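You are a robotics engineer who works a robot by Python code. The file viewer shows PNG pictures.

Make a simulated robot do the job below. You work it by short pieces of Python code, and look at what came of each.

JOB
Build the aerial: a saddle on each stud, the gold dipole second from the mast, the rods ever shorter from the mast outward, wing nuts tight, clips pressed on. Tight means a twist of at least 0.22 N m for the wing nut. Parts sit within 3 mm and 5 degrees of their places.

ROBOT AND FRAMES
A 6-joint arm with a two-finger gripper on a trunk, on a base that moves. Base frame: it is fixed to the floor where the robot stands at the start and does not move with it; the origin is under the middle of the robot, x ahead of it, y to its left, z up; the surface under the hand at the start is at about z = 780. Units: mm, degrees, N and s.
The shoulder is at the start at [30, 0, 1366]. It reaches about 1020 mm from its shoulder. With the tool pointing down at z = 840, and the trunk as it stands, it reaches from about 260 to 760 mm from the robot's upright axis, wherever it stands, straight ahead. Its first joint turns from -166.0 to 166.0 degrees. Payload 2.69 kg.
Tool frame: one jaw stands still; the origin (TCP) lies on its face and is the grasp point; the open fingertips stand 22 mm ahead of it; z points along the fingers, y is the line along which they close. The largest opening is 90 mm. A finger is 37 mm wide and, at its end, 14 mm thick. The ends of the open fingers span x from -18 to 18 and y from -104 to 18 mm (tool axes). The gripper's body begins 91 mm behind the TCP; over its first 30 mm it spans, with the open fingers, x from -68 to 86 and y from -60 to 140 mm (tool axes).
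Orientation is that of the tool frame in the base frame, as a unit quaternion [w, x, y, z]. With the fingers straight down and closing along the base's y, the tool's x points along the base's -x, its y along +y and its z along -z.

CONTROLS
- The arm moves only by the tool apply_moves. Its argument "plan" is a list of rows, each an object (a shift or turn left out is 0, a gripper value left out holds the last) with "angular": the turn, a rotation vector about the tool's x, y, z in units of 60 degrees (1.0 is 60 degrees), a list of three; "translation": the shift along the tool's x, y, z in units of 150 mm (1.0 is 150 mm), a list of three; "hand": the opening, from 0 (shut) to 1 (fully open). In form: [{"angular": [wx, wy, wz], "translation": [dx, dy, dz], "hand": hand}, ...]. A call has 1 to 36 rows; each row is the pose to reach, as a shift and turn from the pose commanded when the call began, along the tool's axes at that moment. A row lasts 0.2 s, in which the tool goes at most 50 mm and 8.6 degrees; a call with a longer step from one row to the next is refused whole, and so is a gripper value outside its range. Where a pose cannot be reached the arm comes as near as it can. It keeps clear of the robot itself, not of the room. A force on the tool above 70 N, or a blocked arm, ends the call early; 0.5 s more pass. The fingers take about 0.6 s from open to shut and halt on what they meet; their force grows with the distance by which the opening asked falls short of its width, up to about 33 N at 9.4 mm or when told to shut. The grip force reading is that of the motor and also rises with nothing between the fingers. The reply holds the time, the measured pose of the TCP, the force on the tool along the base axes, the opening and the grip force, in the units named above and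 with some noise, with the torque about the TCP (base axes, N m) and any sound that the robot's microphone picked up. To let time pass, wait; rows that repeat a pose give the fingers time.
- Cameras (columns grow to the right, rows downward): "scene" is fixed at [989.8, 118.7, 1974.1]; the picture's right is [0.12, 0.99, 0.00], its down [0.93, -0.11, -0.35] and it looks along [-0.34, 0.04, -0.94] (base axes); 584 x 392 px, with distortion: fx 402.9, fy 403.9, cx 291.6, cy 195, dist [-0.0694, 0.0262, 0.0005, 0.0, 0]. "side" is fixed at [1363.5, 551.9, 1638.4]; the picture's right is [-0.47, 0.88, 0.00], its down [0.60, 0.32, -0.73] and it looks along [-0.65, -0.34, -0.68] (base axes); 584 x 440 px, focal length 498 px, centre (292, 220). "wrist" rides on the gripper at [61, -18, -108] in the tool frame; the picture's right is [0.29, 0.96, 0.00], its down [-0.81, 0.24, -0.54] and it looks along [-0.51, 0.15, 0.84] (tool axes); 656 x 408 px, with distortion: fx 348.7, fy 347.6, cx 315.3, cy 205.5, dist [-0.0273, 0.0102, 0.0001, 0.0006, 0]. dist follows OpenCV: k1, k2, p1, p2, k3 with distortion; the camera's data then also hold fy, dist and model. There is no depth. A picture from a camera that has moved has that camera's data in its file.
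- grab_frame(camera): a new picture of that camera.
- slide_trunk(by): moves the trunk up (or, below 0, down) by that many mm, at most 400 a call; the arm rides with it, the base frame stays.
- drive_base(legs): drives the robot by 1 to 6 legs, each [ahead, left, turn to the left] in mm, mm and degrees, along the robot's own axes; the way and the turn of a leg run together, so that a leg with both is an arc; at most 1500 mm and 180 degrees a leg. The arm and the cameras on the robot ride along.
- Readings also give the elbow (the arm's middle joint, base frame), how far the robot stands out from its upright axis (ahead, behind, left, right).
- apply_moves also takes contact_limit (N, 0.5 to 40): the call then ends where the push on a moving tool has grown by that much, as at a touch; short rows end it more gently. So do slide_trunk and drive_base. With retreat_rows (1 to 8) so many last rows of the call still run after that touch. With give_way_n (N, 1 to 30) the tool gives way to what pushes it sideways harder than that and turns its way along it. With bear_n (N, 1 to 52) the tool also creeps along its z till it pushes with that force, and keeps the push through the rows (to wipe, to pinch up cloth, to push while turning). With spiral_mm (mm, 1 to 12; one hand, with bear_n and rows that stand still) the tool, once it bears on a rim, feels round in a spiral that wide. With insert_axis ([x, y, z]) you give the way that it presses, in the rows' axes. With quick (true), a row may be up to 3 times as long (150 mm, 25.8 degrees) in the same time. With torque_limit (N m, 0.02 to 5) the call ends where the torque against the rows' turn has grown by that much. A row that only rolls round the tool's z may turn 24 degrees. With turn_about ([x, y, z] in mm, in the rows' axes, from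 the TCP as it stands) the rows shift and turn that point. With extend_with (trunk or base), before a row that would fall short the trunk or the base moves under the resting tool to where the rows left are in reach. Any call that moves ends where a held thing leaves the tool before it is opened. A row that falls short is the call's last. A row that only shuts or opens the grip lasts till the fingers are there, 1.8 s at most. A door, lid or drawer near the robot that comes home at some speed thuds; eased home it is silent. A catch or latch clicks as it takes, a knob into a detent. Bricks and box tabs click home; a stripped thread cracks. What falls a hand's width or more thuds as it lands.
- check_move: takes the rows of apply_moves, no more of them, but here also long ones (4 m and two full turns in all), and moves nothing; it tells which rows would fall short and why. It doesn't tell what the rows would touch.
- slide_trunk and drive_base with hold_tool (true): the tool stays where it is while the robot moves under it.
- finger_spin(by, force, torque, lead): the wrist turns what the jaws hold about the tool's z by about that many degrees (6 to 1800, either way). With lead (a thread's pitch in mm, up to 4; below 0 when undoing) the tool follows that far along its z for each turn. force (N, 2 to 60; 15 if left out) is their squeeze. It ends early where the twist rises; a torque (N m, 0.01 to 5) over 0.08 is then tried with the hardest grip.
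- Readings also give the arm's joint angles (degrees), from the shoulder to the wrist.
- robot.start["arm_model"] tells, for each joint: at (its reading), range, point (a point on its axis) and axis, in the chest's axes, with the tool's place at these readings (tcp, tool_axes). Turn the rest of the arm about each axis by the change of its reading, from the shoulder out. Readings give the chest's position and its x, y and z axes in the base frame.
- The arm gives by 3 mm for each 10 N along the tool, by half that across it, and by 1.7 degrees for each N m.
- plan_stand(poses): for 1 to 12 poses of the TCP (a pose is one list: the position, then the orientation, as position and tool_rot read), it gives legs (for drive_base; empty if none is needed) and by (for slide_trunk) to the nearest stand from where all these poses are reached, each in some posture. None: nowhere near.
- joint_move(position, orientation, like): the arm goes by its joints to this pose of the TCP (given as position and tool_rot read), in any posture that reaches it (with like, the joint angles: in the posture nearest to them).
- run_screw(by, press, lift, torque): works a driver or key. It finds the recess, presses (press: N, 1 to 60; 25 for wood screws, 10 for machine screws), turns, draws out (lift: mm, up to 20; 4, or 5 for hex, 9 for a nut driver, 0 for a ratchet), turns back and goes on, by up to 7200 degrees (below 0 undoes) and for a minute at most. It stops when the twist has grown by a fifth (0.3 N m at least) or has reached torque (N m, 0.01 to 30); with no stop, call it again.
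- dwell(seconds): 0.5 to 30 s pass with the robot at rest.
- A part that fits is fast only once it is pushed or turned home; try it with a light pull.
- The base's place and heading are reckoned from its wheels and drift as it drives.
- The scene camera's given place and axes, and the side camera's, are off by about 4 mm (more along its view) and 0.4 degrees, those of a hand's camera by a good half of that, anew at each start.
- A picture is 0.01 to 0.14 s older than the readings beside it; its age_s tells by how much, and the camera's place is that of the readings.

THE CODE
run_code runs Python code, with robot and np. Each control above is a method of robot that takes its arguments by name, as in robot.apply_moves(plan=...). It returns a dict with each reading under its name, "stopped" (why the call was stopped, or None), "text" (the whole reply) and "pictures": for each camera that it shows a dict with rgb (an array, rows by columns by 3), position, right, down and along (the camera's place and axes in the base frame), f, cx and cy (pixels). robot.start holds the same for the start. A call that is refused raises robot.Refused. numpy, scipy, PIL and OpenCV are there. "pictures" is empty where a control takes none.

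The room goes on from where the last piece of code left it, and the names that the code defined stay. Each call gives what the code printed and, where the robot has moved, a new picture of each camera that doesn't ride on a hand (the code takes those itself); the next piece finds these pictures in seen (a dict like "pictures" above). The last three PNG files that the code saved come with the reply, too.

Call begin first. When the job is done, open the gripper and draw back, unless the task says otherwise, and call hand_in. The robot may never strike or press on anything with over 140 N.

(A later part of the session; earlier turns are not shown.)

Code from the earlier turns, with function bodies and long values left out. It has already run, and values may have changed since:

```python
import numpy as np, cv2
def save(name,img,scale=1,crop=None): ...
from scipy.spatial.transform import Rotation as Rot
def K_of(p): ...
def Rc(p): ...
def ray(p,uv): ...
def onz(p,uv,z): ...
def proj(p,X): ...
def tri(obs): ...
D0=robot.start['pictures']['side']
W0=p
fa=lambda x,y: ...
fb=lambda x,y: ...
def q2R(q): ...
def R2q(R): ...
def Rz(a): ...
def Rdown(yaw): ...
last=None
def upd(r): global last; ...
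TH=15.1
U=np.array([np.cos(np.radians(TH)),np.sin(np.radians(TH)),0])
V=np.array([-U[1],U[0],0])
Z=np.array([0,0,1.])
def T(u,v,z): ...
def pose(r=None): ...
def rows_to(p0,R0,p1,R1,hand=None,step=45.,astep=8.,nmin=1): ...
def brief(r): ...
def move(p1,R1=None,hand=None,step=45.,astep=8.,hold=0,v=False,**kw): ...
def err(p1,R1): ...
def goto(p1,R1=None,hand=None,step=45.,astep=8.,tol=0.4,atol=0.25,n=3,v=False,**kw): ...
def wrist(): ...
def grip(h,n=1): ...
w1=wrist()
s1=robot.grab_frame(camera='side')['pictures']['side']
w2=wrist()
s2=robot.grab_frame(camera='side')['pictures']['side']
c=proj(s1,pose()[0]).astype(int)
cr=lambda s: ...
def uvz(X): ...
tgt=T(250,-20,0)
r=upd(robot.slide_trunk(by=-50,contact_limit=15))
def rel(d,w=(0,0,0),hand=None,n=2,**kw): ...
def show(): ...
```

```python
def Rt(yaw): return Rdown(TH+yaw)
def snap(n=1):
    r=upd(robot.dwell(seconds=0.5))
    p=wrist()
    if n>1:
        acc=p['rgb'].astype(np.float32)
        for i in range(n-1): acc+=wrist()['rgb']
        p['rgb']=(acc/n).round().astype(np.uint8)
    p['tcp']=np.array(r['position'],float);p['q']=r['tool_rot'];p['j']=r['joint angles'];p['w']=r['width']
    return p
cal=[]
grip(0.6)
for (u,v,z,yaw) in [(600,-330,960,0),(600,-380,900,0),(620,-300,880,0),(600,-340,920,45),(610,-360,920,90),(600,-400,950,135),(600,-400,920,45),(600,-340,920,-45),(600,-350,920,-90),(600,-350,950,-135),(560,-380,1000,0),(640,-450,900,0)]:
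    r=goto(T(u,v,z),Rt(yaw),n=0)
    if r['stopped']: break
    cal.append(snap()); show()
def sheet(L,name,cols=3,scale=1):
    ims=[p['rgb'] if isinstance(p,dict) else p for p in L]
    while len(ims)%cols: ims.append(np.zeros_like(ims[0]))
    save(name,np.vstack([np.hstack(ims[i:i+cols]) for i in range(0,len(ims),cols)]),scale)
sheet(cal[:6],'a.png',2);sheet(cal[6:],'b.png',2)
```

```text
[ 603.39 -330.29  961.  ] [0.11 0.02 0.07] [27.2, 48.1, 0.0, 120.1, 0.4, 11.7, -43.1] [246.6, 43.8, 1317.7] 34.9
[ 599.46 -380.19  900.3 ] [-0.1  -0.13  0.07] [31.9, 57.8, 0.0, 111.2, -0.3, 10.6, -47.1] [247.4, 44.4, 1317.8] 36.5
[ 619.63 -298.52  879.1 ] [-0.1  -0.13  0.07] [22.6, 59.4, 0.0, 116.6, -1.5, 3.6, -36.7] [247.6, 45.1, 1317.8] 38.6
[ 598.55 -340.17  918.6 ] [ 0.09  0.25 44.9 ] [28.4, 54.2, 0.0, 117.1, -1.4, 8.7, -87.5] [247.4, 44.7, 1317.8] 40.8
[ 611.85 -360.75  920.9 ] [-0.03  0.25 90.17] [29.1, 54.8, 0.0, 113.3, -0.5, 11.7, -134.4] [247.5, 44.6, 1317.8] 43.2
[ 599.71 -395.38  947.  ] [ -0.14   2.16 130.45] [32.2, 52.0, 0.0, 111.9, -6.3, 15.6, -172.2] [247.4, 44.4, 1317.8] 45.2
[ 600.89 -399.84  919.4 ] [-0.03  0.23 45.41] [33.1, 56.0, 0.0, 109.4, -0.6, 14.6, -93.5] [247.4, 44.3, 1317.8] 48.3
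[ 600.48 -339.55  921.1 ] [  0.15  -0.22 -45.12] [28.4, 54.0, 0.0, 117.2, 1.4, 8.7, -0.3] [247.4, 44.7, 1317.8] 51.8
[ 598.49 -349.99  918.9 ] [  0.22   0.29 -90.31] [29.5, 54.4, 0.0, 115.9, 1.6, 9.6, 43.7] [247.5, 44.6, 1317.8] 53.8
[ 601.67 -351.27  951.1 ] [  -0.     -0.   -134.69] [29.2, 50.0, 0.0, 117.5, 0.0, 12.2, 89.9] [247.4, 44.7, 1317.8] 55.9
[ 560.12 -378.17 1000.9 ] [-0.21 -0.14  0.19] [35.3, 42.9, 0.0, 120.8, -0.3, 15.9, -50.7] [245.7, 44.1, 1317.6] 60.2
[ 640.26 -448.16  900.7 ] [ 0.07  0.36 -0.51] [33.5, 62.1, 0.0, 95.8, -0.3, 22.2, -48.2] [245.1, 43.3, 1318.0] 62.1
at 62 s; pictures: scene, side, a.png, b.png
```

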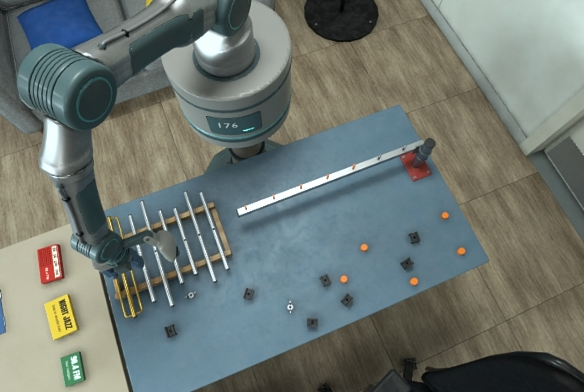

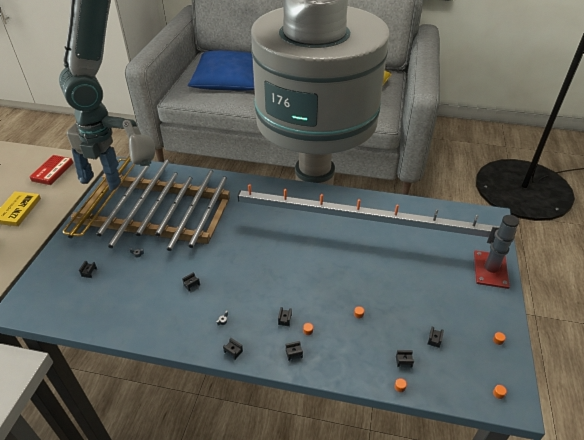

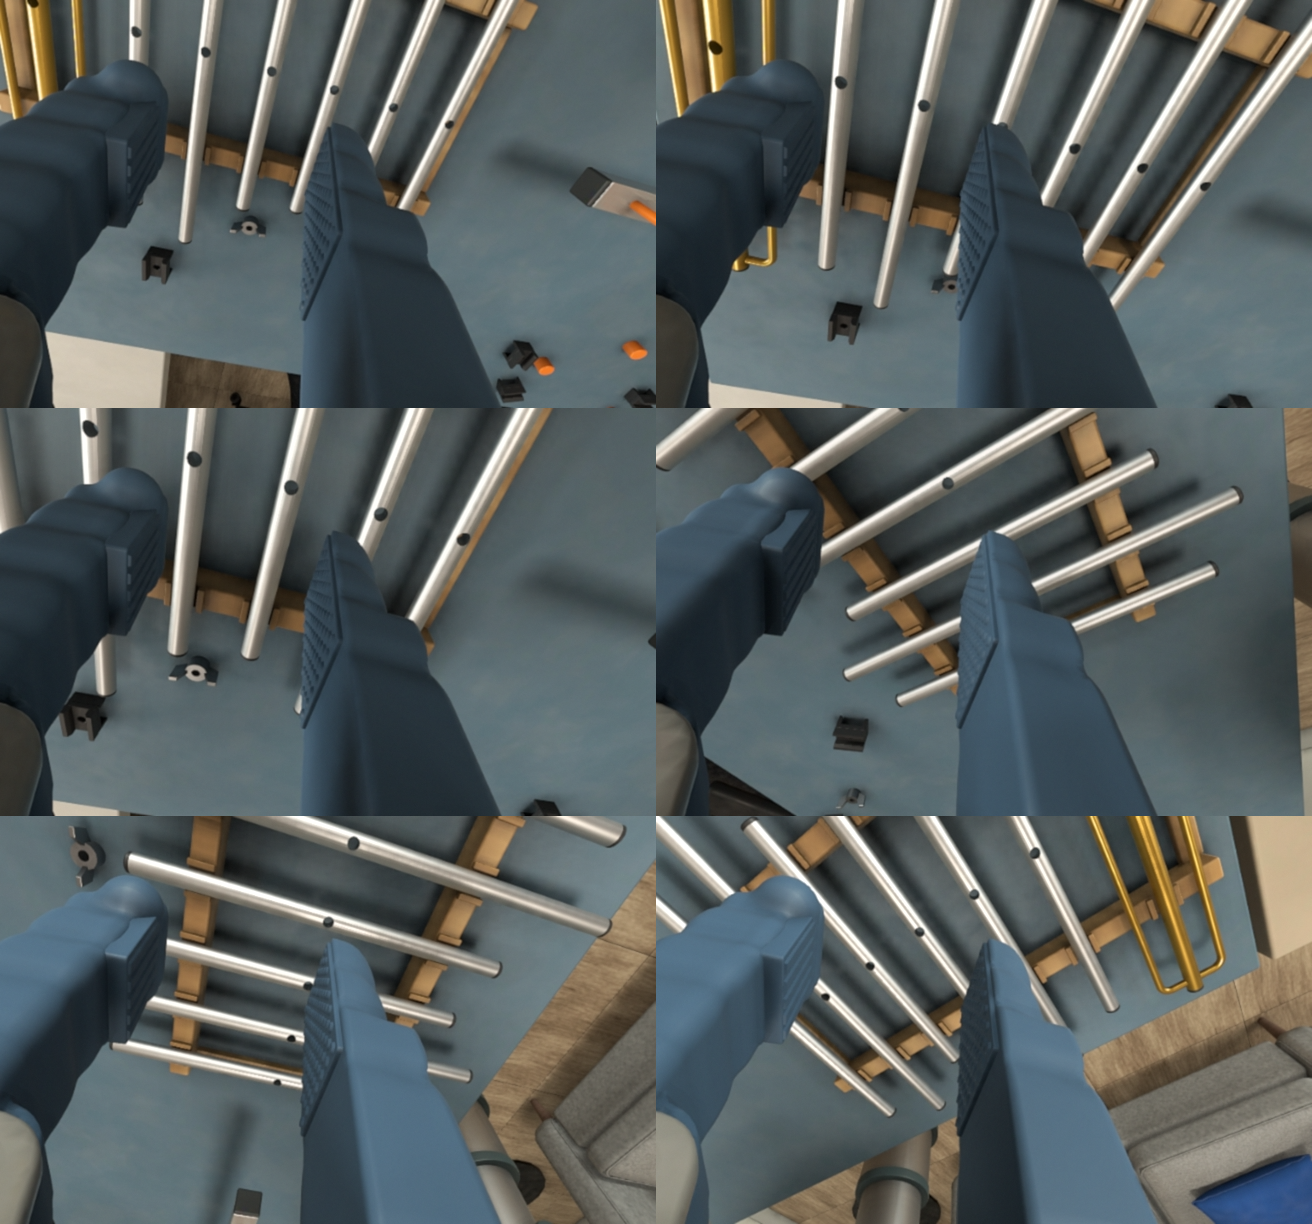

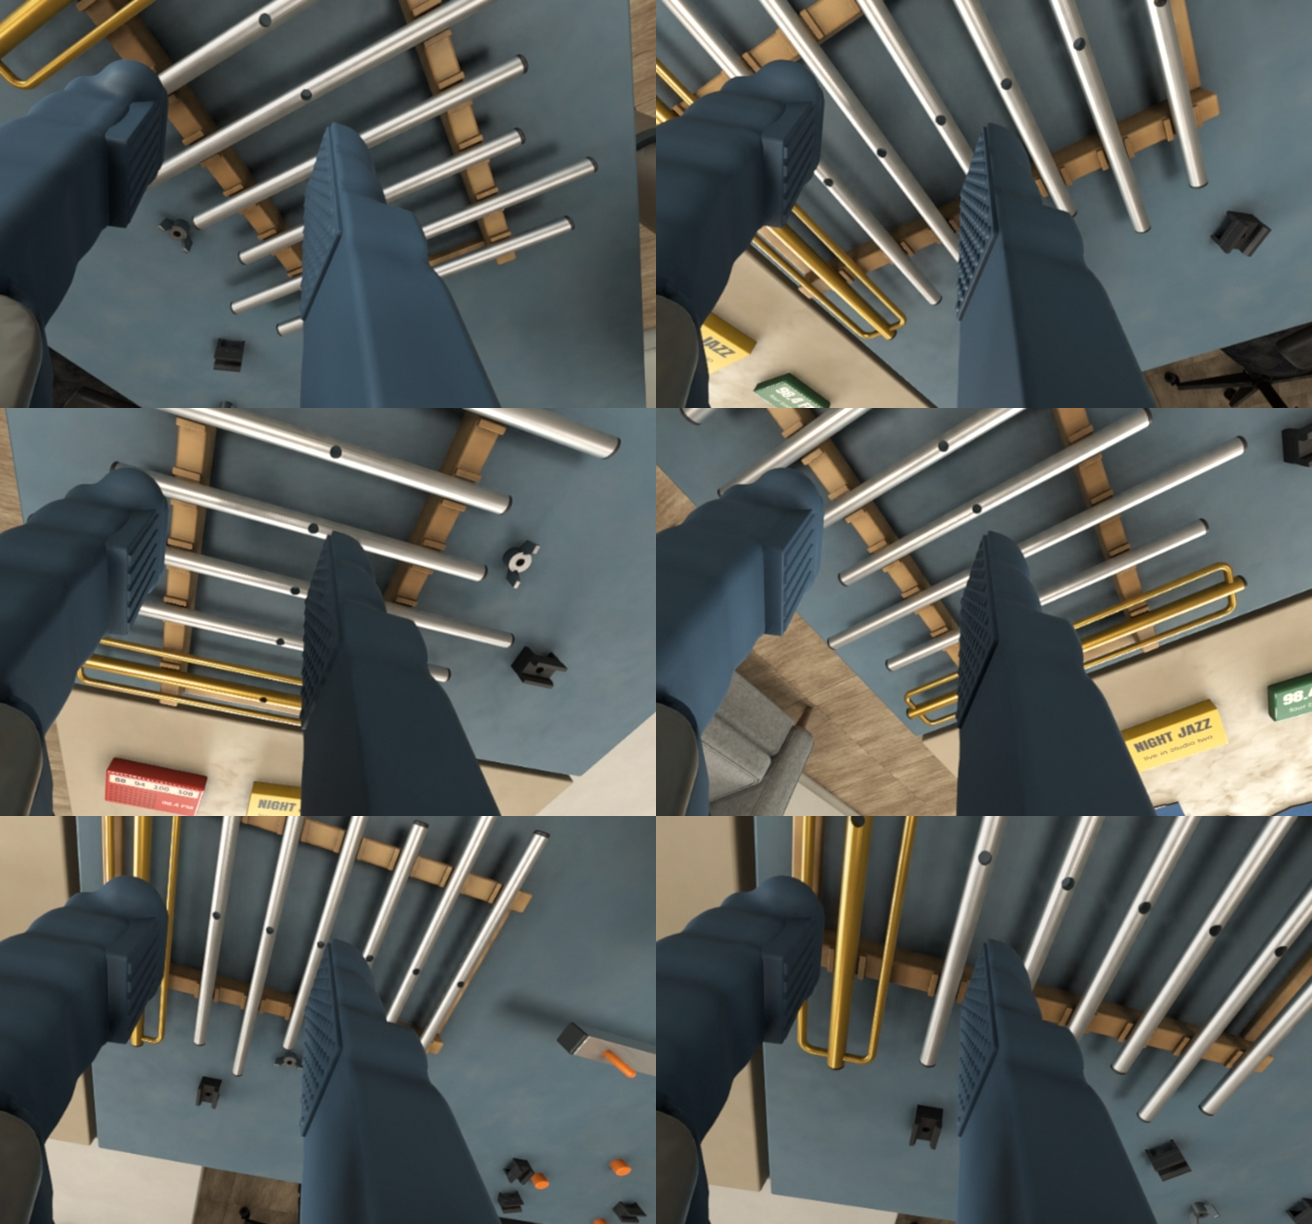

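```python
from scipy.optimize import least_squares
from scipy import ndimage as ndi
man={0:{1:(136,32),2:(205,51),3:(271,71),4:(334,90),5:(393,107),6:(449,124)},
1:{0:(59,47),1:(185,82),2:(268,105),4:(418,148),5:(486,168),6:(549,186)},
2:{2:(90,20),3:(194,51),4:(291,79),5:(381,106),6:(463,131)},
3:{3:(292,75)},
4:{2:(353,27),3:(328,106),5:(291,223),6:(277,266)},
5:{1:(379,37),3:(318,79),4:(263,116),5:(214,150),6:(169,181)},
6:{1:(265,20),2:(306,95)},
7:{5:(423,44),4:(350,83),3:(284,119),2:(226,152),1:(173,182)},
8:{4:(335,44),3:(313,120),2:(295,183),1:(280,234),0:(263,291)},
9:{4:(287,38),3:(321,101)},
10:{1:(216,99),2:(269,114),3:(320,128),5:(416,155),6:(460,168)},
11:{1:(329,42),2:(411,68),3:(488,92),4:(559,114),5:(625,135)}}
def darkblob(img,uv,r=9):
    S=6
    x0,y0=int(round(uv[0]))-r,int(round(uv[1]))-r
    pad=cv2.copyMakeBorder(img,30,30,30,30,cv2.BORDER_REPLICATE)
    c=pad[y0+30:y0+30+2*r+1,x0+30:x0+30+2*r+1]
    g=cv2.resize(c[...,0].astype(np.float32),None,fx=S,fy=S,interpolation=cv2.INTER_CUBIC)
    cc=int((r+.5)*S); lo=g[cc-6:cc+6,cc-6:cc+6].mean()
    yy,xx=np.mgrid[:g.shape[0],:g.shape[1]]
    hi=np.percentile(g,75)
    for fr in (0.4,0.3,0.22,0.15,0.1):
        m=g<lo+fr*(hi-lo); m=ndi.binary_opening(m,iterations=6)
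        lab,n=ndi.label(m); l=lab[cc,cc]
        if l==0: continue
        mm=lab==l
        if mm[0].any() or mm[-1].any() or mm[:,0].any() or mm[:,-1].any(): continue
        return np.array([x0+(xx[mm].mean()+.5)/S-.5,y0+(yy[mm].mean()+.5)/S-.5]),fr
    return None,None
obs=[]
for i,d in man.items():
    for k,uv in d.items():
        c,fr=darkblob(cal[i]['rgb'],uv,11)
        obs.append((i,k,c if c is not None else np.array(uv,float),fr))
print([(i,k,fr) for i,k,c,fr in obs if fr is None or fr<0.3])
# nominal mount
Ms=[];ts=[]
for p in cal:
    R=q2R(p['q']); Ms.append(R.T@Rc(p)); ts.append(R.T@(p['position']-p['tcp']))
Mc=Rot.from_matrix(Ms).mean().as_matrix(); tc=np.mean(ts,0); print(tc,np.std(ts,0));print(Mc.T.round(4))
for k in range(7):
    o=[(cal[i],c) for i,kk,c,_ in obs if kk==k]; X,res=tri(o); print(k,uvz(X),res)
```

```text
[(0, 4, 0.22), (3, 3, 0.15), (4, 2, 0.22), (4, 3, 0.1), (4, 5, 0.22), (4, 6, 0.22), (5, 1, 0.22), (5, 3, 0.22), (5, 6, 0.22), (6, 1, 0.22), (6, 2, 0.22), (9, 4, 0.22), (10, 3, 0.22), (11, 1, 0.15), (11, 2, 0.22), (11, 3, 0.22), (11, 4, 0.22), (11, 5, 0.15)]
[  59.97  -18.07 -108.8 ] [0.84 1.12 0.75]
[[ 0.29  0.96  0.  ]
 [-0.81  0.24 -0.54]
 [-0.51  0.15  0.84]]
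0 [ 603.43 -520.59  809.91] [0.51 0.51]
1 [ 603.03 -453.39  811.29] [3.06 0.64 4.55 0.81 0.81 0.86 0.69 2.96]
2 [ 601.88 -407.26  813.8 ] [1.8  0.47 2.95 2.33 1.   0.97 2.09 1.1  2.55]
3 [ 603.05 -365.39  805.69] [ 2.41  0.72  4.01  5.79 38.03  3.78  4.36  6.57  5.81  9.21]
4 [ 602.37 -318.05  802.61] [ 3.58  7.76  1.14 35.55  4.54  4.77  6.67 10.44]
5 [ 601.04 -273.2   810.67] [ 4.14  5.71  2.63  5.4  33.81  6.43  4.9   6.34]
6 [ 601.08 -227.53  808.96] [ 5.47  7.16  4.39  7.06 29.33  5.76]
at 62 s; pictures: none, as the robot has not moved
```

```python
for p,t,M in zip(cal,ts,Ms): print(t, Rot.from_matrix(Mc.T@M).as_rotvec(degrees=True),p['age_s'],p['position'],p['tcp'])
obs=[(i,(k-1 if (i==5 and k>1) else k),c,fr) for i,k,c,fr in obs]
def corr(p,x):
    q=dict(p); R=Rc(p); R2=R@Rot.from_rotvec(x[3:6],degrees=True).as_matrix()
    q['position']=np.array(p['position'])+R@x[:3]; q['right'],q['down'],q['along']=R2.T; return q
def viaTCP(p):
    q=dict(p);R=q2R(p['q']);q['position']=p['tcp']+R@tc; q['right'],q['down'],q['along']=(R@Mc).T;return q
X0=np.array([T(602,-520+(k>0)*22+45*k,812) for k in range(7)])
for nm,f in (('cam',lambda p:p),('tcp',viaTCP)):
    def resid(x):
        X=x[6:].reshape(-1,3); C=[corr(f(p),x) for p in cal]
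        return np.concatenate([proj(C[i],X[k])-c for i,k,c,_ in obs]+[x[:3]/5,x[3:6]/0.5])
    s=least_squares(resid,np.r_[np.zeros(6),X0.ravel()],loss='soft_l1')
    print(nm,s.x[:6],np.sqrt(np.mean(s.fun**2)));print(uvz(s.x[6:].reshape(-1,3)))
    rr=s.fun[:-6].reshape(-1,2)
    for i in range(12): print(i,np.array([rr[j] for j,o in enumerate(obs) if o[0]==i]).round(1).tolist())
```

```text
[  59.15  -17.41 -110.25] [ 0.03 -0.12  0.05] 0.028 [ 616.1 -194.2 1071.2] [ 668.6 -161.7  961. ]
[  60.48  -17.26 -108.67] [ 0.01 -0.1   0.05] 0.021 [ 623.7 -243.2 1008.9] [ 677.8 -210.9  900.3]
[  59.01  -18.69 -108.36] [-0.06 -0.08  0.06] 0.044 [ 623.7 -160.1  987.4] [ 676.  -126.8  879.1]
[  58.95  -19.96 -109.43] [ 0.06 -0.01 -0.07] 0.044 [ 654.8 -233.5 1028.1] [ 666.5 -172.5  918.6]
[  60.09  -17.94 -108.51] [-0.14 -0.06 -0.09] 0.04 [ 718.1 -241.8 1029.5] [ 684.7 -188.9  920.9]
[  60.7   -20.09 -109.21] [ 0.01  0.02 -0.07] 0.047 [ 744.6 -240.2 1056. ] [ 682.  -225.5  947. ]
[  59.28  -17.92 -109.33] [ 0.06  0.05 -0.01] 0.033 [ 671.1 -289.7 1028.9] [ 684.3 -229.5  919.4]
[  59.23  -16.67 -108.65] [0.2  0.15 0.05] 0.033 [ 608.1 -156.3 1029.5] [ 668.2 -171.4  921.1]
[  60.33  -16.52 -108.48] [-0.1   0.02 -0.08] 0.04 [ 637.7 -128.5 1027.7] [ 669.  -182.   918.9]
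[  61.85  -18.67 -109.4 ] [-0.09  0.09  0.01] 0.031 [ 686.7 -119.4 1060.5] [ 672.4 -182.4  951.1]
[  59.96  -17.09 -107.22] [-0.02 -0.01  0.14] 0.044 [ 585.7 -251.1 1108.1] [ 639.3 -219.2 1000.9]
[  60.61  -18.6  -108.11] [ 0.05  0.06 -0.03] 0.035 [ 681.6 -299.3 1009.1] [ 734.9 -265.9  900.7]
cam [ 1.37 -0.47 10.03  0.26 -0.21  0.7 ] 0.7449818380406218
[[ 602.48 -512.24  810.87]
 [ 603.02 -449.79  809.67]
 [ 602.86 -404.63  810.8 ]
 [ 603.21 -359.7   810.3 ]
 [ 603.51 -314.66  810.13]
 [ 603.77 -269.17  809.4 ]
 [ 603.25 -225.43  811.17]]
0 [[1.8, 0.0], [0.7, -0.4], [0.2, -0.5], [-0.4, -0.5], [-0.4, -0.7], [-1.1, -1.3]]
1 [[0.0, -0.0], [-0.5, -0.3], [-0.6, -0.2], [-0.6, -0.1], [-0.2, -0.1], [0.3, -0.2]]
2 [[0.2, 0.6], [0.3, 0.8], [0.5, 1.0], [1.2, 1.0], [0.7, 0.2]]
3 [[1.0, -0.1]]
4 [[-1.9, -0.5], [-1.9, -0.8], [-1.9, -0.4], [-0.6, -0.0]]
5 [[0.7, 0.5], [1.4, 0.9], [1.4, 0.3], [1.1, 0.2], [0.8, 0.1]]
6 [[-0.7, 0.5], [-0.4, 0.3]]
7 [[-1.1, -0.9], [-1.3, -0.3], [-1.4, -0.3], [-1.2, -0.3], [-0.6, -0.3]]
8 [[0.4, -0.7], [0.2, -0.5], [-0.0, -0.5], [0.6, -0.6], [0.0, 0.1]]
9 [[0.6, 0.0], [0.3, 0.3]]
10 [[-0.9, 0.6], [-1.1, 0.6], [-0.9, 0.6], [-0.4, 0.6], [-0.4, 0.5]]
11 [[0.1, -0.0], [0.8, -0.2], [0.6, 0.2], [0.6, 0.3], [0.4, 0.4]]
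tcp [ 0.73  3.22  1.42  0.07  0.2  -0.11] 0.5518183019622206
[[ 603.78 -512.16  821.3 ]
 [ 603.2  -450.27  819.99]
 [ 602.67 -405.2   819.55]
 [ 602.09 -359.93  819.14]
 [ 601.65 -314.84  819.28]
 [ 601.17 -269.77  819.1 ]
 [ 600.71 -224.11  818.25]]
0 [[0.3, -0.4], [0.3, -0.4], [0.5, -0.4], [0.2, -0.2], [-0.1, -0.2], [0.2, -0.1]]
1 [[0.4, -0.6], [-0.5, -1.1], [-0.2, -1.0], [0.2, -0.7], [0.3, -0.5], [0.1, -0.7]]
2 [[-0.5, -0.0], [-0.1, -0.0], [-0.3, 0.4], [-0.5, 0.5], [-0.2, 0.4]]
3 [[-0.8, 0.1]]
4 [[-0.6, 1.6], [-0.3, 1.2], [-0.2, 1.0], [-0.1, 0.4]]
5 [[0.2, 0.0], [0.4, -0.3], [0.2, -0.2], [-0.0, -0.2], [-0.0, -0.2]]
6 [[-0.1, 1.8], [-0.1, 1.2]]
7 [[0.0, -0.6], [0.3, -0.6], [0.2, -0.8], [0.5, -0.7], [0.5, -0.3]]
8 [[0.8, 1.3], [0.8, 0.9], [0.9, 0.8], [1.0, 1.3], [0.8, 1.3]]
9 [[-0.5, -0.1], [-0.4, 0.3]]
10 [[-0.3, -0.3], [-0.5, -0.4], [-0.3, -0.4], [-0.6, -0.0], [-0.3, -0.0]]
11 [[-0.0, 0.1], [-0.3, -0.1], [-0.1, -0.1], [0.1, 0.1], [-0.1, 0.1]]
at 62 s; pictures: none, as the robot has not moved
```

```python
goto(T(615,-375,900),Rt(0),n=0)
for i in range(3):
    p=wrist(); r=robot.dwell(seconds=0.5); print(p['position'],p['along'].tolist(),r['position'],list(r['pictures'].keys()))
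seq=[]
seq.append(snap())
for d in [(1,0,0)]*4+[(-1,0,0)]*4+[(0,1,0)]*4+[(0,-1,0)]*4+[(0,0,0)]*3:
    rel(d); seq.append(snap())
Xh=s.x[6:].reshape(-1,3); xc=s.x[:6]
g0=cv2.cvtColor(seq[0]['rgb'],cv2.COLOR_RGB2GRAY).astype(np.float32)
def track(g0,g1,uv,r=12):
    pts=np.array([[uv]],np.float32)
    n,st,e=cv2.calcOpticalFlowPyrLK(g0.astype(np.uint8),g1.astype(np.uint8),pts,None,winSize=(2*r+1,2*r+1),maxLevel=2)
    return n[0,0]
c0,_=darkblob(seq[0]['rgb'],proj(corr(viaTCP(seq[0]),xc),Xh[2]),11);print(c0)
for p in seq:
    g=cv2.cvtColor(p['rgb'],cv2.COLOR_RGB2GRAY)
    c=track(g0,g,c0)
    print(uvz(p['tcp']-seq[0]['tcp']),uvz(p['position']-seq[0]['position']),'px',c-c0,' hole via tcp',uvz(onz(corr(viaTCP(p),xc),c,Xh[2][2]))[:2],' via cam',uvz(onz(corr(p,xc),c,Xh[2][2]))[:2])
```

```text
[ 638.1 -236.6 1006.2] [0.4587, 0.2812, -0.8429] [692.4, -203.8, 898.4] []
[ 638.4 -236.4 1006.6] [0.4582, 0.2818, -0.8429] [692.3, -203.8, 898.4] []
[ 638.4 -236.4 1006.6] [0.4582, 0.2818, -0.843] [692.3, -203.8, 898.4] []
[268.98  75.47]
[0. 0. 0.] [0. 0. 0.] px [0. 0.]  hole via tcp [ 602.88 -404.91]  via cam [ 602.69 -404.44]
[-2.28 -1.15 -0.4 ] [-1.39 -0.56  1.3 ] px [-0.31  2.9 ]  hole via tcp [ 601.98 -405.86]  via cam [ 603.02 -405.14]
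[-3.    1.54  0.2 ] [-1.06  0.29 -0.4 ] px [-1.47  3.85]  hole via tcp [ 602.04 -403.68]  via cam [ 603.49 -404.27]
[-3.6  -0.27 -0.1 ] [-4.14  0.39  0.5 ] px [-1.37  6.53]  hole via tcp [ 602.69 -405.12]  via cam [ 602.11 -403.78]
[-6.06  0.19 -0.1 ] [-4.1  -0.24 -0.5 ] px [-1.38  8.99]  hole via tcp [ 601.46 -404.39]  via cam [ 603.37 -404.37]
[-3.97  0.24 -0.2 ] [-4.02 -1.09 -0.6 ] px [-0.7   7.37]  hole via tcp [ 602.6  -404.17]  via cam [ 602.2  -404.85]
[-2.89 -0.36 -0.9 ] [-3.24 -0.89 -0.3 ] px [-0.03  5.66]  hole via tcp [ 602.55 -404.59]  via cam [ 602.25 -404.82]
[-3.01 -0.02 -0.3 ] [-2.37  0.43 -0.5 ] px [-1.55  3.75]  hole via tcp [ 601.88 -405.26]  via cam [ 602.18 -404.51]
[-0.61 -0.35 -0.9 ] [-0.91 -0.69 -0.5 ] px [0.61 3.33]  hole via tcp [ 603.59 -404.53]  via cam [ 603.39 -404.34]
[-1.31 -0.27 -1.7 ] [-0.45  0.64 -0.5 ] px [-1.38  1.93]  hole via tcp [ 602.31 -405.53]  via cam [ 603.16 -404.24]
[-2.1   0.67 -0.8 ] [-0.66  1.01 -0.4 ] px [-3.07 -0.01]  hole via tcp [ 601.05 -405.71]  via cam [ 602.34 -404.78]
[-1.14  1.55 -0.9 ] [-1.34  2.33 -1.3 ] px [-4.53  1.46]  hole via tcp [ 602.92 -405.38]  via cam [ 602.59 -404.02]
[-1.62  2.82 -1.  ] [-0.12  3.76 -0.8 ] px [-6.54 -0.05]  hole via tcp [ 601.97 -405.27]  via cam [ 603.34 -403.64]
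[-2.   2.2  0.6] [-0.57  3.26 -0.2 ] px [-4.89  0.7 ]  hole via tcp [ 602.1  -405.11]  via cam [ 603.07 -403.45]
[-2.29  1.86 -0.1 ] [ 0.02  2.38 -1.2 ] px [-3.75  1.26]  hole via tcp [ 601.89 -404.79]  via cam [ 603.54 -403.37]
[-0.92  0.04 -0.4 ] [-0.6   0.47 -1.6 ] px [-1.51  0.76]  hole via tcp [ 602.46 -405.51]  via cam [ 602.2  -404.43]
[-2.43 -1.31 -0.4 ] [-0.38 -1.04  0.5 ] px [1.52 2.66]  hole via tcp [ 601.44 -405.14]  via cam [ 603.31 -404.35]
[-2.43 -1.31 -0.4 ] [-0.38 -1.04  0.5 ] px [1.5  2.63]  hole via tcp [ 601.43 -405.15]  via cam [ 603.3  -404.36]
[-2.43 -1.31 -0.4 ] [-0.38 -1.04  0.5 ] px [1.49 2.65]  hole via tcp [ 601.43 -405.16]  via cam [ 603.31 -404.36]
[-2.43 -1.31 -0.4 ] [-0.38 -1.04  0.5 ] px [1.5  2.65]  hole via tcp [ 601.43 -405.15]  via cam [ 603.3  -404.36]
at 85 s; pictures: scene, side
```

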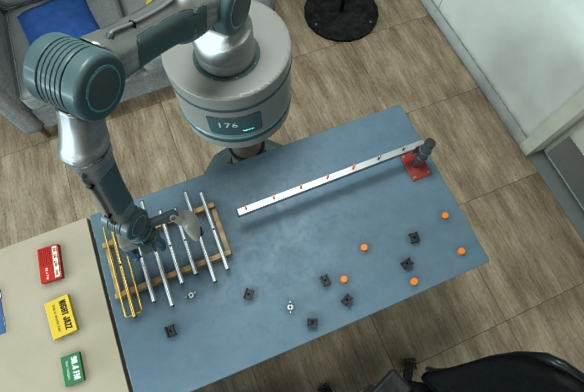

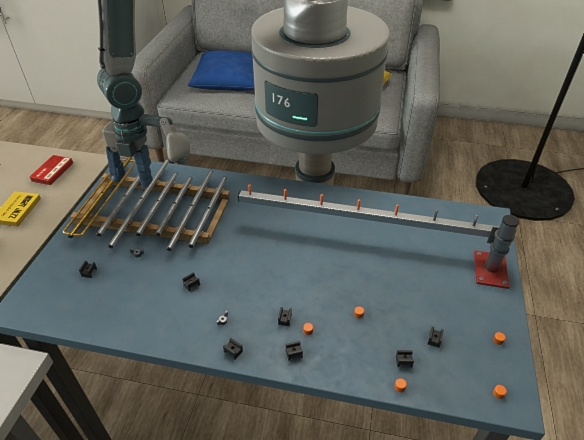

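```python
# commanded-pose tracking
CP,CR=pose()
tc=np.array([61,-18,-108.]); 
print(np.mean([q2R(p['q']).T@(p['position']-p['tcp']) for p in cal+seq[:17]],0))
tc=np.mean([q2R(p['q']).T@(p['position']-p['tcp']) for p in cal+seq[:17]],0)
Mc=Rot.from_matrix([q2R(p['q']).T@Rc(p) for p in cal+seq[:17]]).mean().as_matrix()
def fused(p):
    R2=Rc(p)@Mc.T; R1=q2R(p['q']); R=Rot.from_matrix([R1,R2]).mean().as_matrix()
    return 0.5*(p['tcp']+p['position']-R2@tc),R
def do(rows,**kw):
    """run rows, keep the commanded pose"""
    global CP,CR
    r=upd(robot.apply_moves(plan=rows,**kw))
    row=rows[-1]
    P1=CP+CR@np.array(row.get('translation',[0,0,0]))*150; R1=CR@Rot.from_rotvec(np.array(row.get('angular',[0,0,0]))*60,degrees=True).as_matrix()
    p,R=pose(r)
    special=r['stopped'] or any(k in kw for k in('bear_n','give_way_n','spiral_mm'))
    if special or np.linalg.norm(p-P1)>12:
        CP,CR=p,R
    else: CP,CR=P1,R1
    return r
def sync(g=0.5):
    """pull the estimate of the commanded pose toward the readings (free air only)"""
    global CP,CR
    p=wrist();p['tcp']=np.array(last['position'],float);p['q']=last['tool_rot']
    P,R=fused(p); CP=CP+g*(P-CP); CR=Rot.from_rotvec(g*Rot.from_matrix(R@CR.T).as_rotvec()).as_matrix()@CR
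    return P,R
def mv(p1,R1=None,hand=None,step=45.,astep=8.,hold=1,v=False,**kw):
    if R1 is None: R1=CR
    rows=rows_to(CP,CR,p1,R1,hand,step,astep)
    if len(rows)+hold>36:
        r=do(rows[:30],**kw)
        if r['stopped']: print(brief(r)); return r
        return mv(p1,R1,hand,step,astep,hold,v,**kw)
    r=do(rows+[rows[-1]]*hold,**kw)
    if v or r['stopped']: print(brief(r))
    return r
def go(p1,R1=None,hand=None,v=False,**kw):
    if R1 is None: R1=CR.copy()
    r=mv(p1,R1,hand,**kw)
    if r['stopped']: raise RuntimeError('stopped '+str(r['stopped']))
    sync(0.5)
    if np.linalg.norm(CP-p1)>0.7 or np.linalg.norm(Rot.from_matrix(R1@CR.T).as_rotvec(degrees=True))>0.3:
        if np.linalg.norm(CP-p1)>10: raise RuntimeError('far off '+brief(r))
        r=mv(p1,R1); sync(0.3)
    if v: print(brief(r))
    return r
def snap(n=1):
    r=upd(robot.dwell(seconds=0.5))
    p=wrist()
    if n>1:
        acc=p['rgb'].astype(np.float32)
        for i in range(n-1): acc+=wrist()['rgb']
        p['rgb']=(acc/n).round().astype(np.uint8)
    p['tcp']=np.array(r['position'],float);p['q']=r['tool_rot'];p['j']=r['joint angles'];p['w']=r['width']
    p['P'],p['R']=fused(p); p['CP'],p['CR']=CP.copy(),CR.copy()
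    return p
sync(1.0)
go(T(620,-375,1050),Rt(0),v=True)
# pose for the side camera: tool x away from the camera
Cs=np.array(D0['position']); tgt=np.array([900,250,1130.])
a=(tgt-Cs);a/=np.linalg.norm(a); print(np.linalg.norm(tgt-Cs),proj(D0,tgt))
y=np.cross(a,Z);y/=np.linalg.norm(y); y=y if y[1]>0 else -y
Rs=np.array([a,y,np.cross(a,y)]).T; print(Rs)
rows=rows_to(CP,CR,tgt,Rs)
print(robot.check_move(plan=rows)['text'])
```

```text
[  59.7   -17.76 -108.52]
t=86.9 uvz=(619.6,-375.8,1049.8) F=[0.8, 0.0, -0.2] M=[-0.02, 0.02, 0.01] w=53.9 g=0.1 | joints allow a turn about the tool's z of: [210.0, -120.0]
751.2964927377208 [258.05 217.8 ]
[[-0.62 -0.55  0.57]
 [-0.4   0.84  0.37]
 [-0.68  0.   -0.74]]
every row is in reach
at 87 s; pictures: scene, side
```

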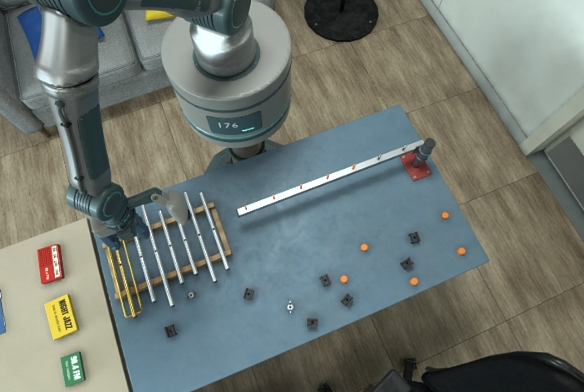

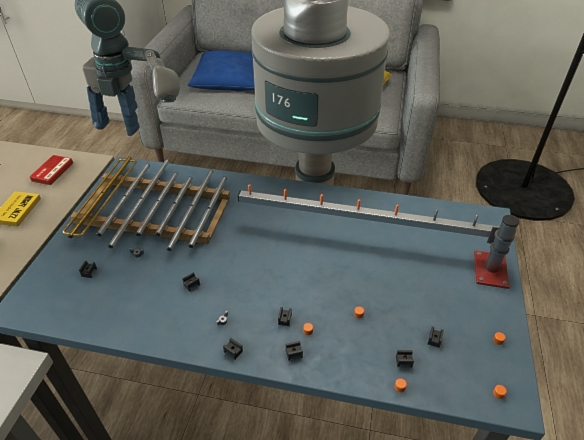

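```python
for uv,dist in [((320,75),520),((320,75),580),((290,300),480),((290,300),520)]:
    o,a=ray(D0,uv); tgt=o+a*dist
    y=np.cross(a,Z);y/=np.linalg.norm(y); y=y if y[1]>0 else -y
    Rs=np.array([a,y,np.cross(a,y)]).T
    t=robot.check_move(plan=rows_to(CP,CR,tgt,Rs))['text'];print(uv,dist,tgt,t)
    if 'every row' in t: break
go(tgt,Rs,v=True)
fs=[];fw=[]
for wd in [90,45,32,22,12,0]:
    grip(wd/90); fw.append(snap(3))
    fs.append(np.mean([robot.grab_frame(camera='side')['pictures']['side']['rgb'] for i in range(4)],0).astype(np.uint8)); print(last['width'],last['grasp_force'])
c=proj(D0,CP).astype(int);print(c)
sheet([f[max(0,c[1]-110):c[1]+40,c[0]-120:c[0]+40] for f in fs],'a.png',3,3.4)
sheet([f['rgb'][20:340,60:420] for f in fw],'b.png',3,1.5)
```

```text
(320, 75) 520 [ 940.1   360.57 1404.9 ] every row is in reach
t=92.0 uvz=(1000.9,104.3,1405.5) F=[-0.6, -0.1, 0.2] M=[0.0, 0.04, -0.01] w=53.9 g=0.0 | joints allow a turn about the tool's z of: [170.0, -170.0]
89.8 0.0
45.2 0.1
32.0 0.1
21.9 0.1
12.0 0.0
0.0 24.7
[320  75]
at 100 s; pictures: scene, side, a.png, b.png
```

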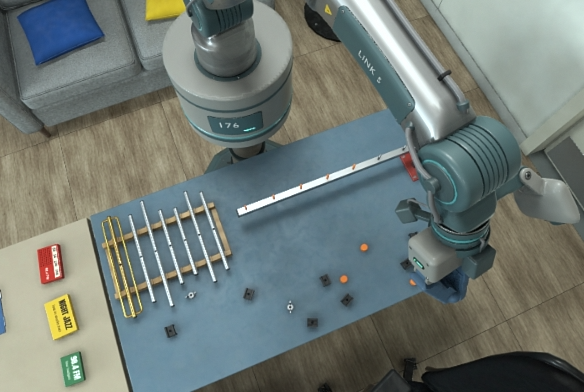

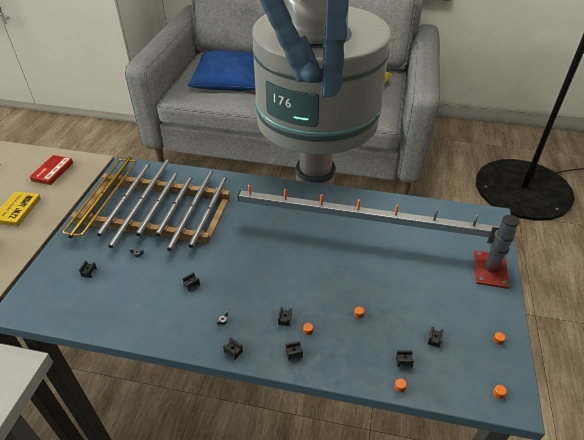

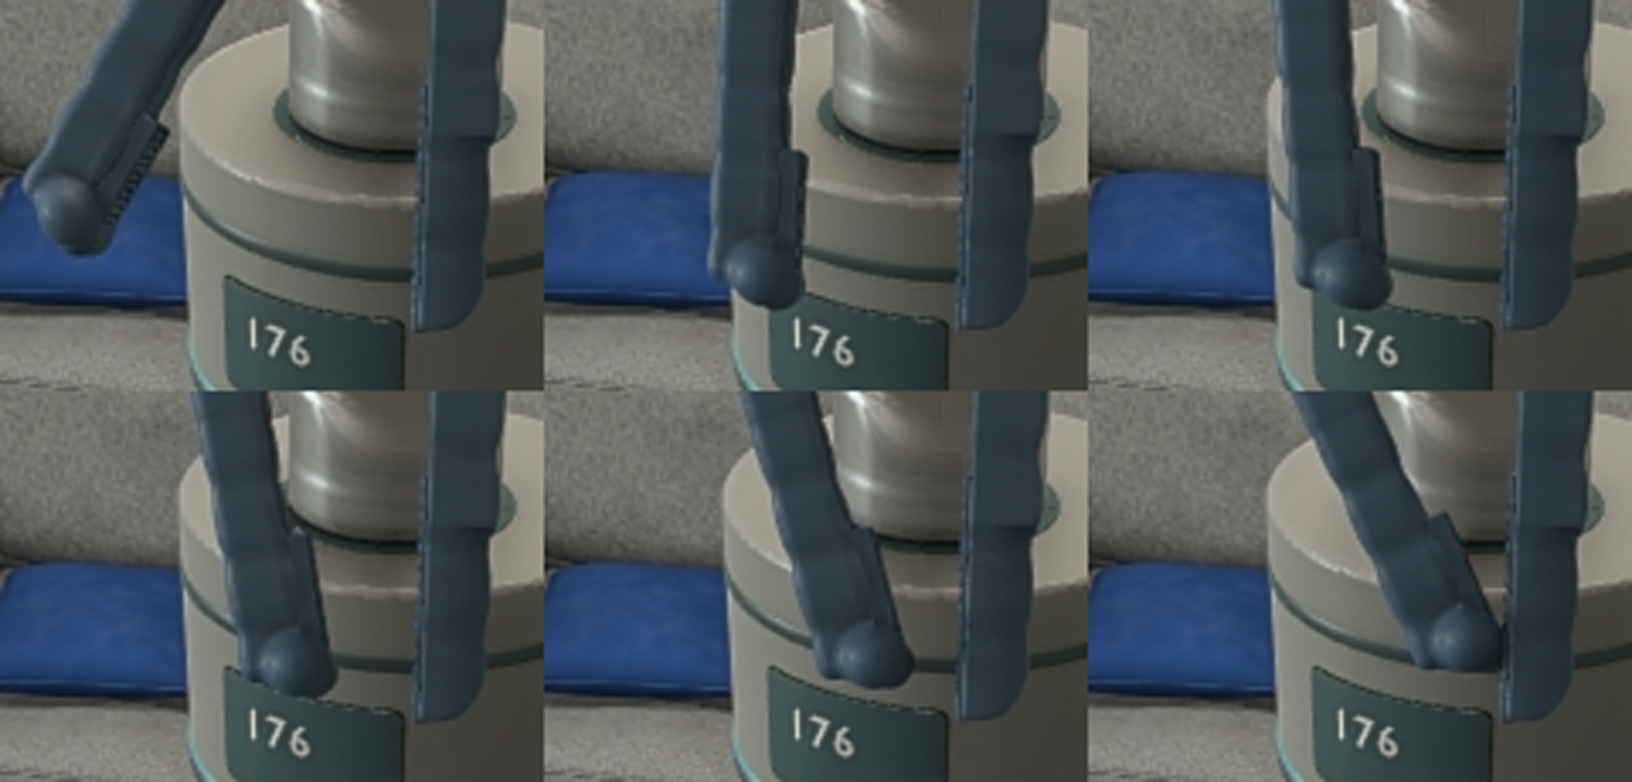

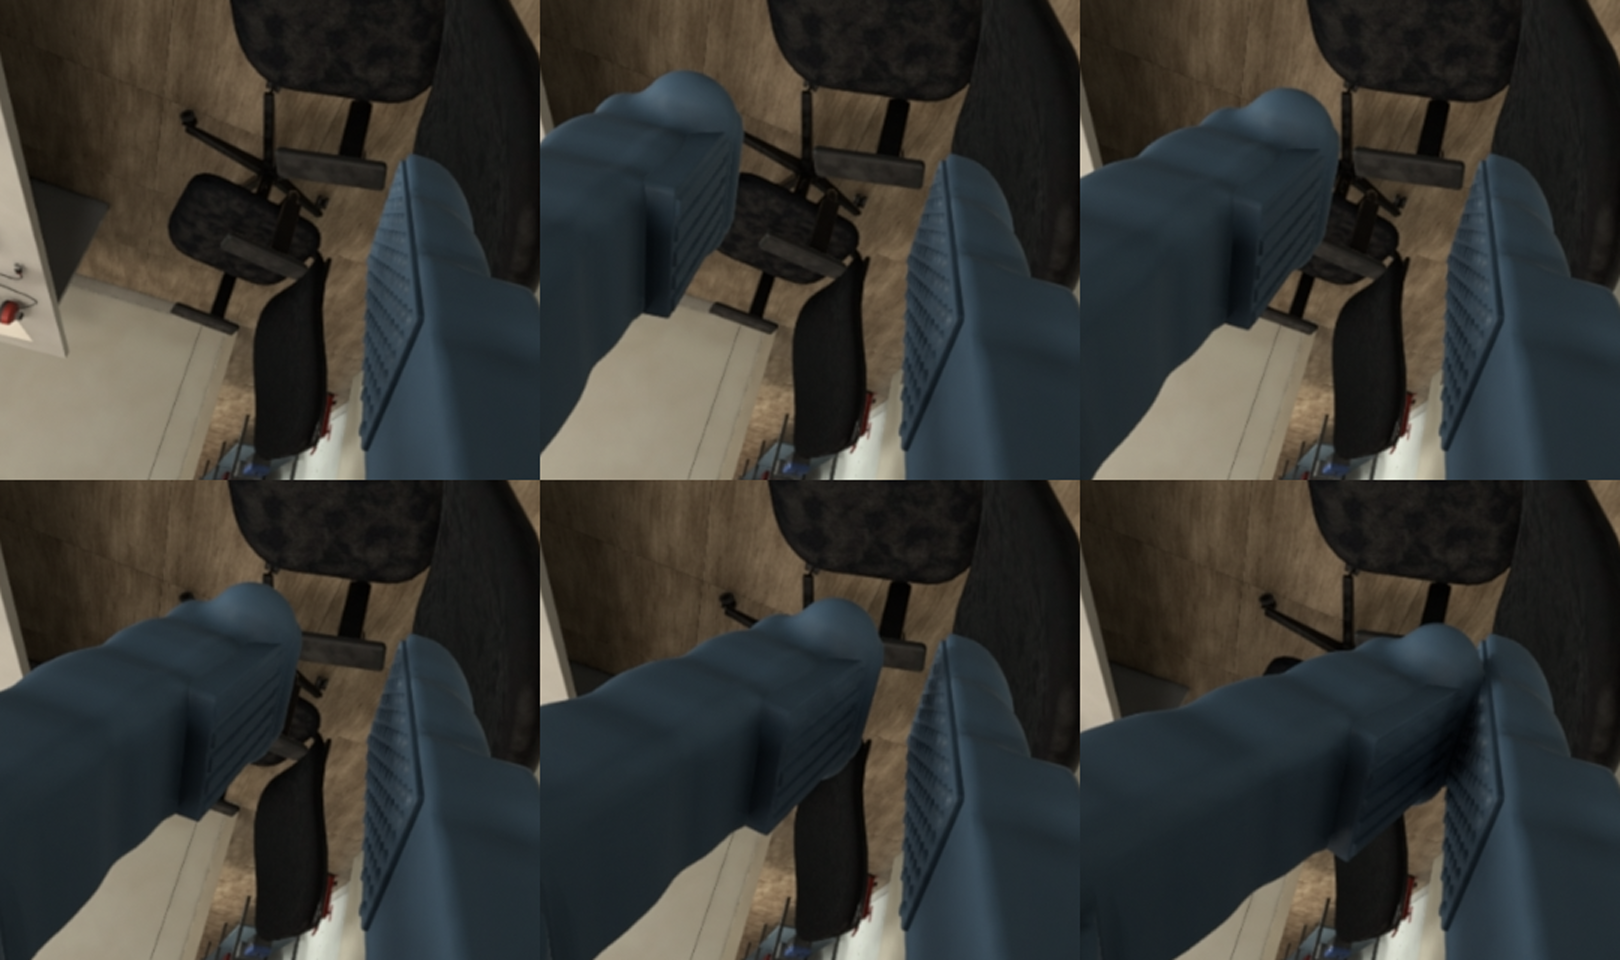

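```python
grip(0.8)
go(T(700,-330,1080),Rt(0))
def tilt(R,ax,ay): return R@Rot.from_rotvec([ax,ay,0],degrees=True).as_matrix()
H=T(602,-360,819)
cal2=[]
for yaw,ax,ay,dist,off in [(0,0,0,70,25),(0,0,30,90,25),(0,0,-30,110,25),(0,30,0,130,25),(0,-30,0,130,25),(0,0,0,120,30),(60,0,0,90,25),(110,0,0,80,25),(110,0,25,90,25),(-60,0,0,80,25),(-110,0,0,80,25),(-160,0,0,80,25),(-160,0,25,100,25),(-80,0,25,100,25)]:
    R=tilt(Rt(yaw),ax,ay); P=H-R@np.array([0,-off,dist])
    # lowest corners of the hand
    cs=np.array([[x,y,z] for x in(-68,86) for y in(-60,140) for z in(-91,)]+[[x,y,22] for x in(-18,18) for y in(-100,18)])
    low=(P+cs@R.T)[:,2].min()
    if low<845: print('skip',yaw,ax,ay,low); continue
    chk=robot.check_move(plan=rows_to(CP,CR,P,R))['text']
    if 'every row' not in chk: print(yaw,ax,ay,chk); continue
    go(P,R); cal2.append(snap()); print(yaw,ax,ay,round(low),end=' ');show()
sheet(cal2,'a.png',3,0.8)
```

```text
0 0 0 867 [ 602.14 -334.92  888.9 ] [ 0.1   0.13 -0.04] [27.7, 58.3, 0.0, 115.4, 0.2, 6.2, -43.5] [246.0, 44.2, 1317.3] 107.6
0 0 30 869 [ 646.92 -336.34  896.7 ] [-7.82 29.03  0.02] [16.6, 67.9, 0.0, 88.7, -19.9, 50.9, -15.8] [247.7, 44.4, 1317.9] 109.9
0 0 -30 would fall short: row 5, 6, 7, 8 (row 5: the arm can't take that pose from this posture; short by 10.0 mm and 6.0 degrees; another posture of the arm reaches the last pose; with extend_with the robot looks for a place from which the rows are in reach)
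0 30 0 891 [ 602.49 -274.12  919.  ] [-29.02  -7.82   0.25] [5.7, 57.5, 0.0, 130.9, -123.7, 34.2, 104.2] [246.0, 46.2, 1317.4] 113.3
0 -30 0 would fall short: row 4, 5, 6, 7 (row 4: the arm can't take that pose from this posture; short by 15.0 mm and 7.0 degrees; another posture of the arm reaches the last pose; with extend_with the robot looks for a place from which the rows are in reach)
0 0 0 would fall short: row 4 (row 4: the arm can't take that pose from this posture; short by 14.0 mm and 7.0 degrees; another posture of the arm reaches the last pose; with extend_with the robot looks for a place from which the rows are in reach)
60 0 0 would fall short: row 8, 9 (row 8: the arm can't take that pose from this posture; short by 3.0 mm and 3.0 degrees; another posture of the arm reaches the last pose; with extend_with the robot looks for a place from which the rows are in reach)
110 0 0 would fall short: row 13 (row 13: joint 4 at its end (1 is at the shoulder); short by 3.0 mm and 4.0 degrees; another posture of the arm reaches the last pose; with extend_with the robot looks for a place from which the rows are in reach)
110 0 25 873 [ 564.22 -333.81  897.7 ] [-27.47   9.98 107.73] [24.1, 59.3, 0.0, 132.8, -158.7, 36.1, 10.7] [245.4, 44.6, 1318.1] 117.9
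-60 0 0 877 [ 622.23 -347.6   898.5 ] [  0.24   0.03 -60.13] [27.2, 57.8, 0.0, 112.1, 1.2, 10.0, 16.2] [245.8, 44.3, 1318.1] 124.3
-110 0 0 877 [ 624.5  -367.99  899.2 ] [   0.3    -0.23 -110.21] [28.8, 58.3, 0.0, 109.5, 0.8, 11.8, 65.0] [246.1, 44.7, 1317.9] 127.1
-160 0 0 877 [ 610.47 -384.3   899.5 ] [  -0.04    0.32 -160.3 ] [31.2, 58.5, 0.0, 109.0, 0.4, 12.3, 113.0] [246.0, 44.6, 1317.9] 129.4
-160 0 25 882 [ 570.75 -399.06  909.6 ] [  32.23   14.62 -156.58] [48.2, 58.6, 0.0, 115.0, 83.6, 25.1, 14.0] [244.6, 43.0, 1317.1] 131.6
-80 0 25 882 [ 633.56 -397.37  908.9 ] [ 11.27  24.63 -78.55] [35.7, 66.9, 0.0, 85.4, 15.1, 50.7, 16.6] [247.1, 43.0, 1317.1] 134.6
at 135 s; pictures: scene, side, a.png
```

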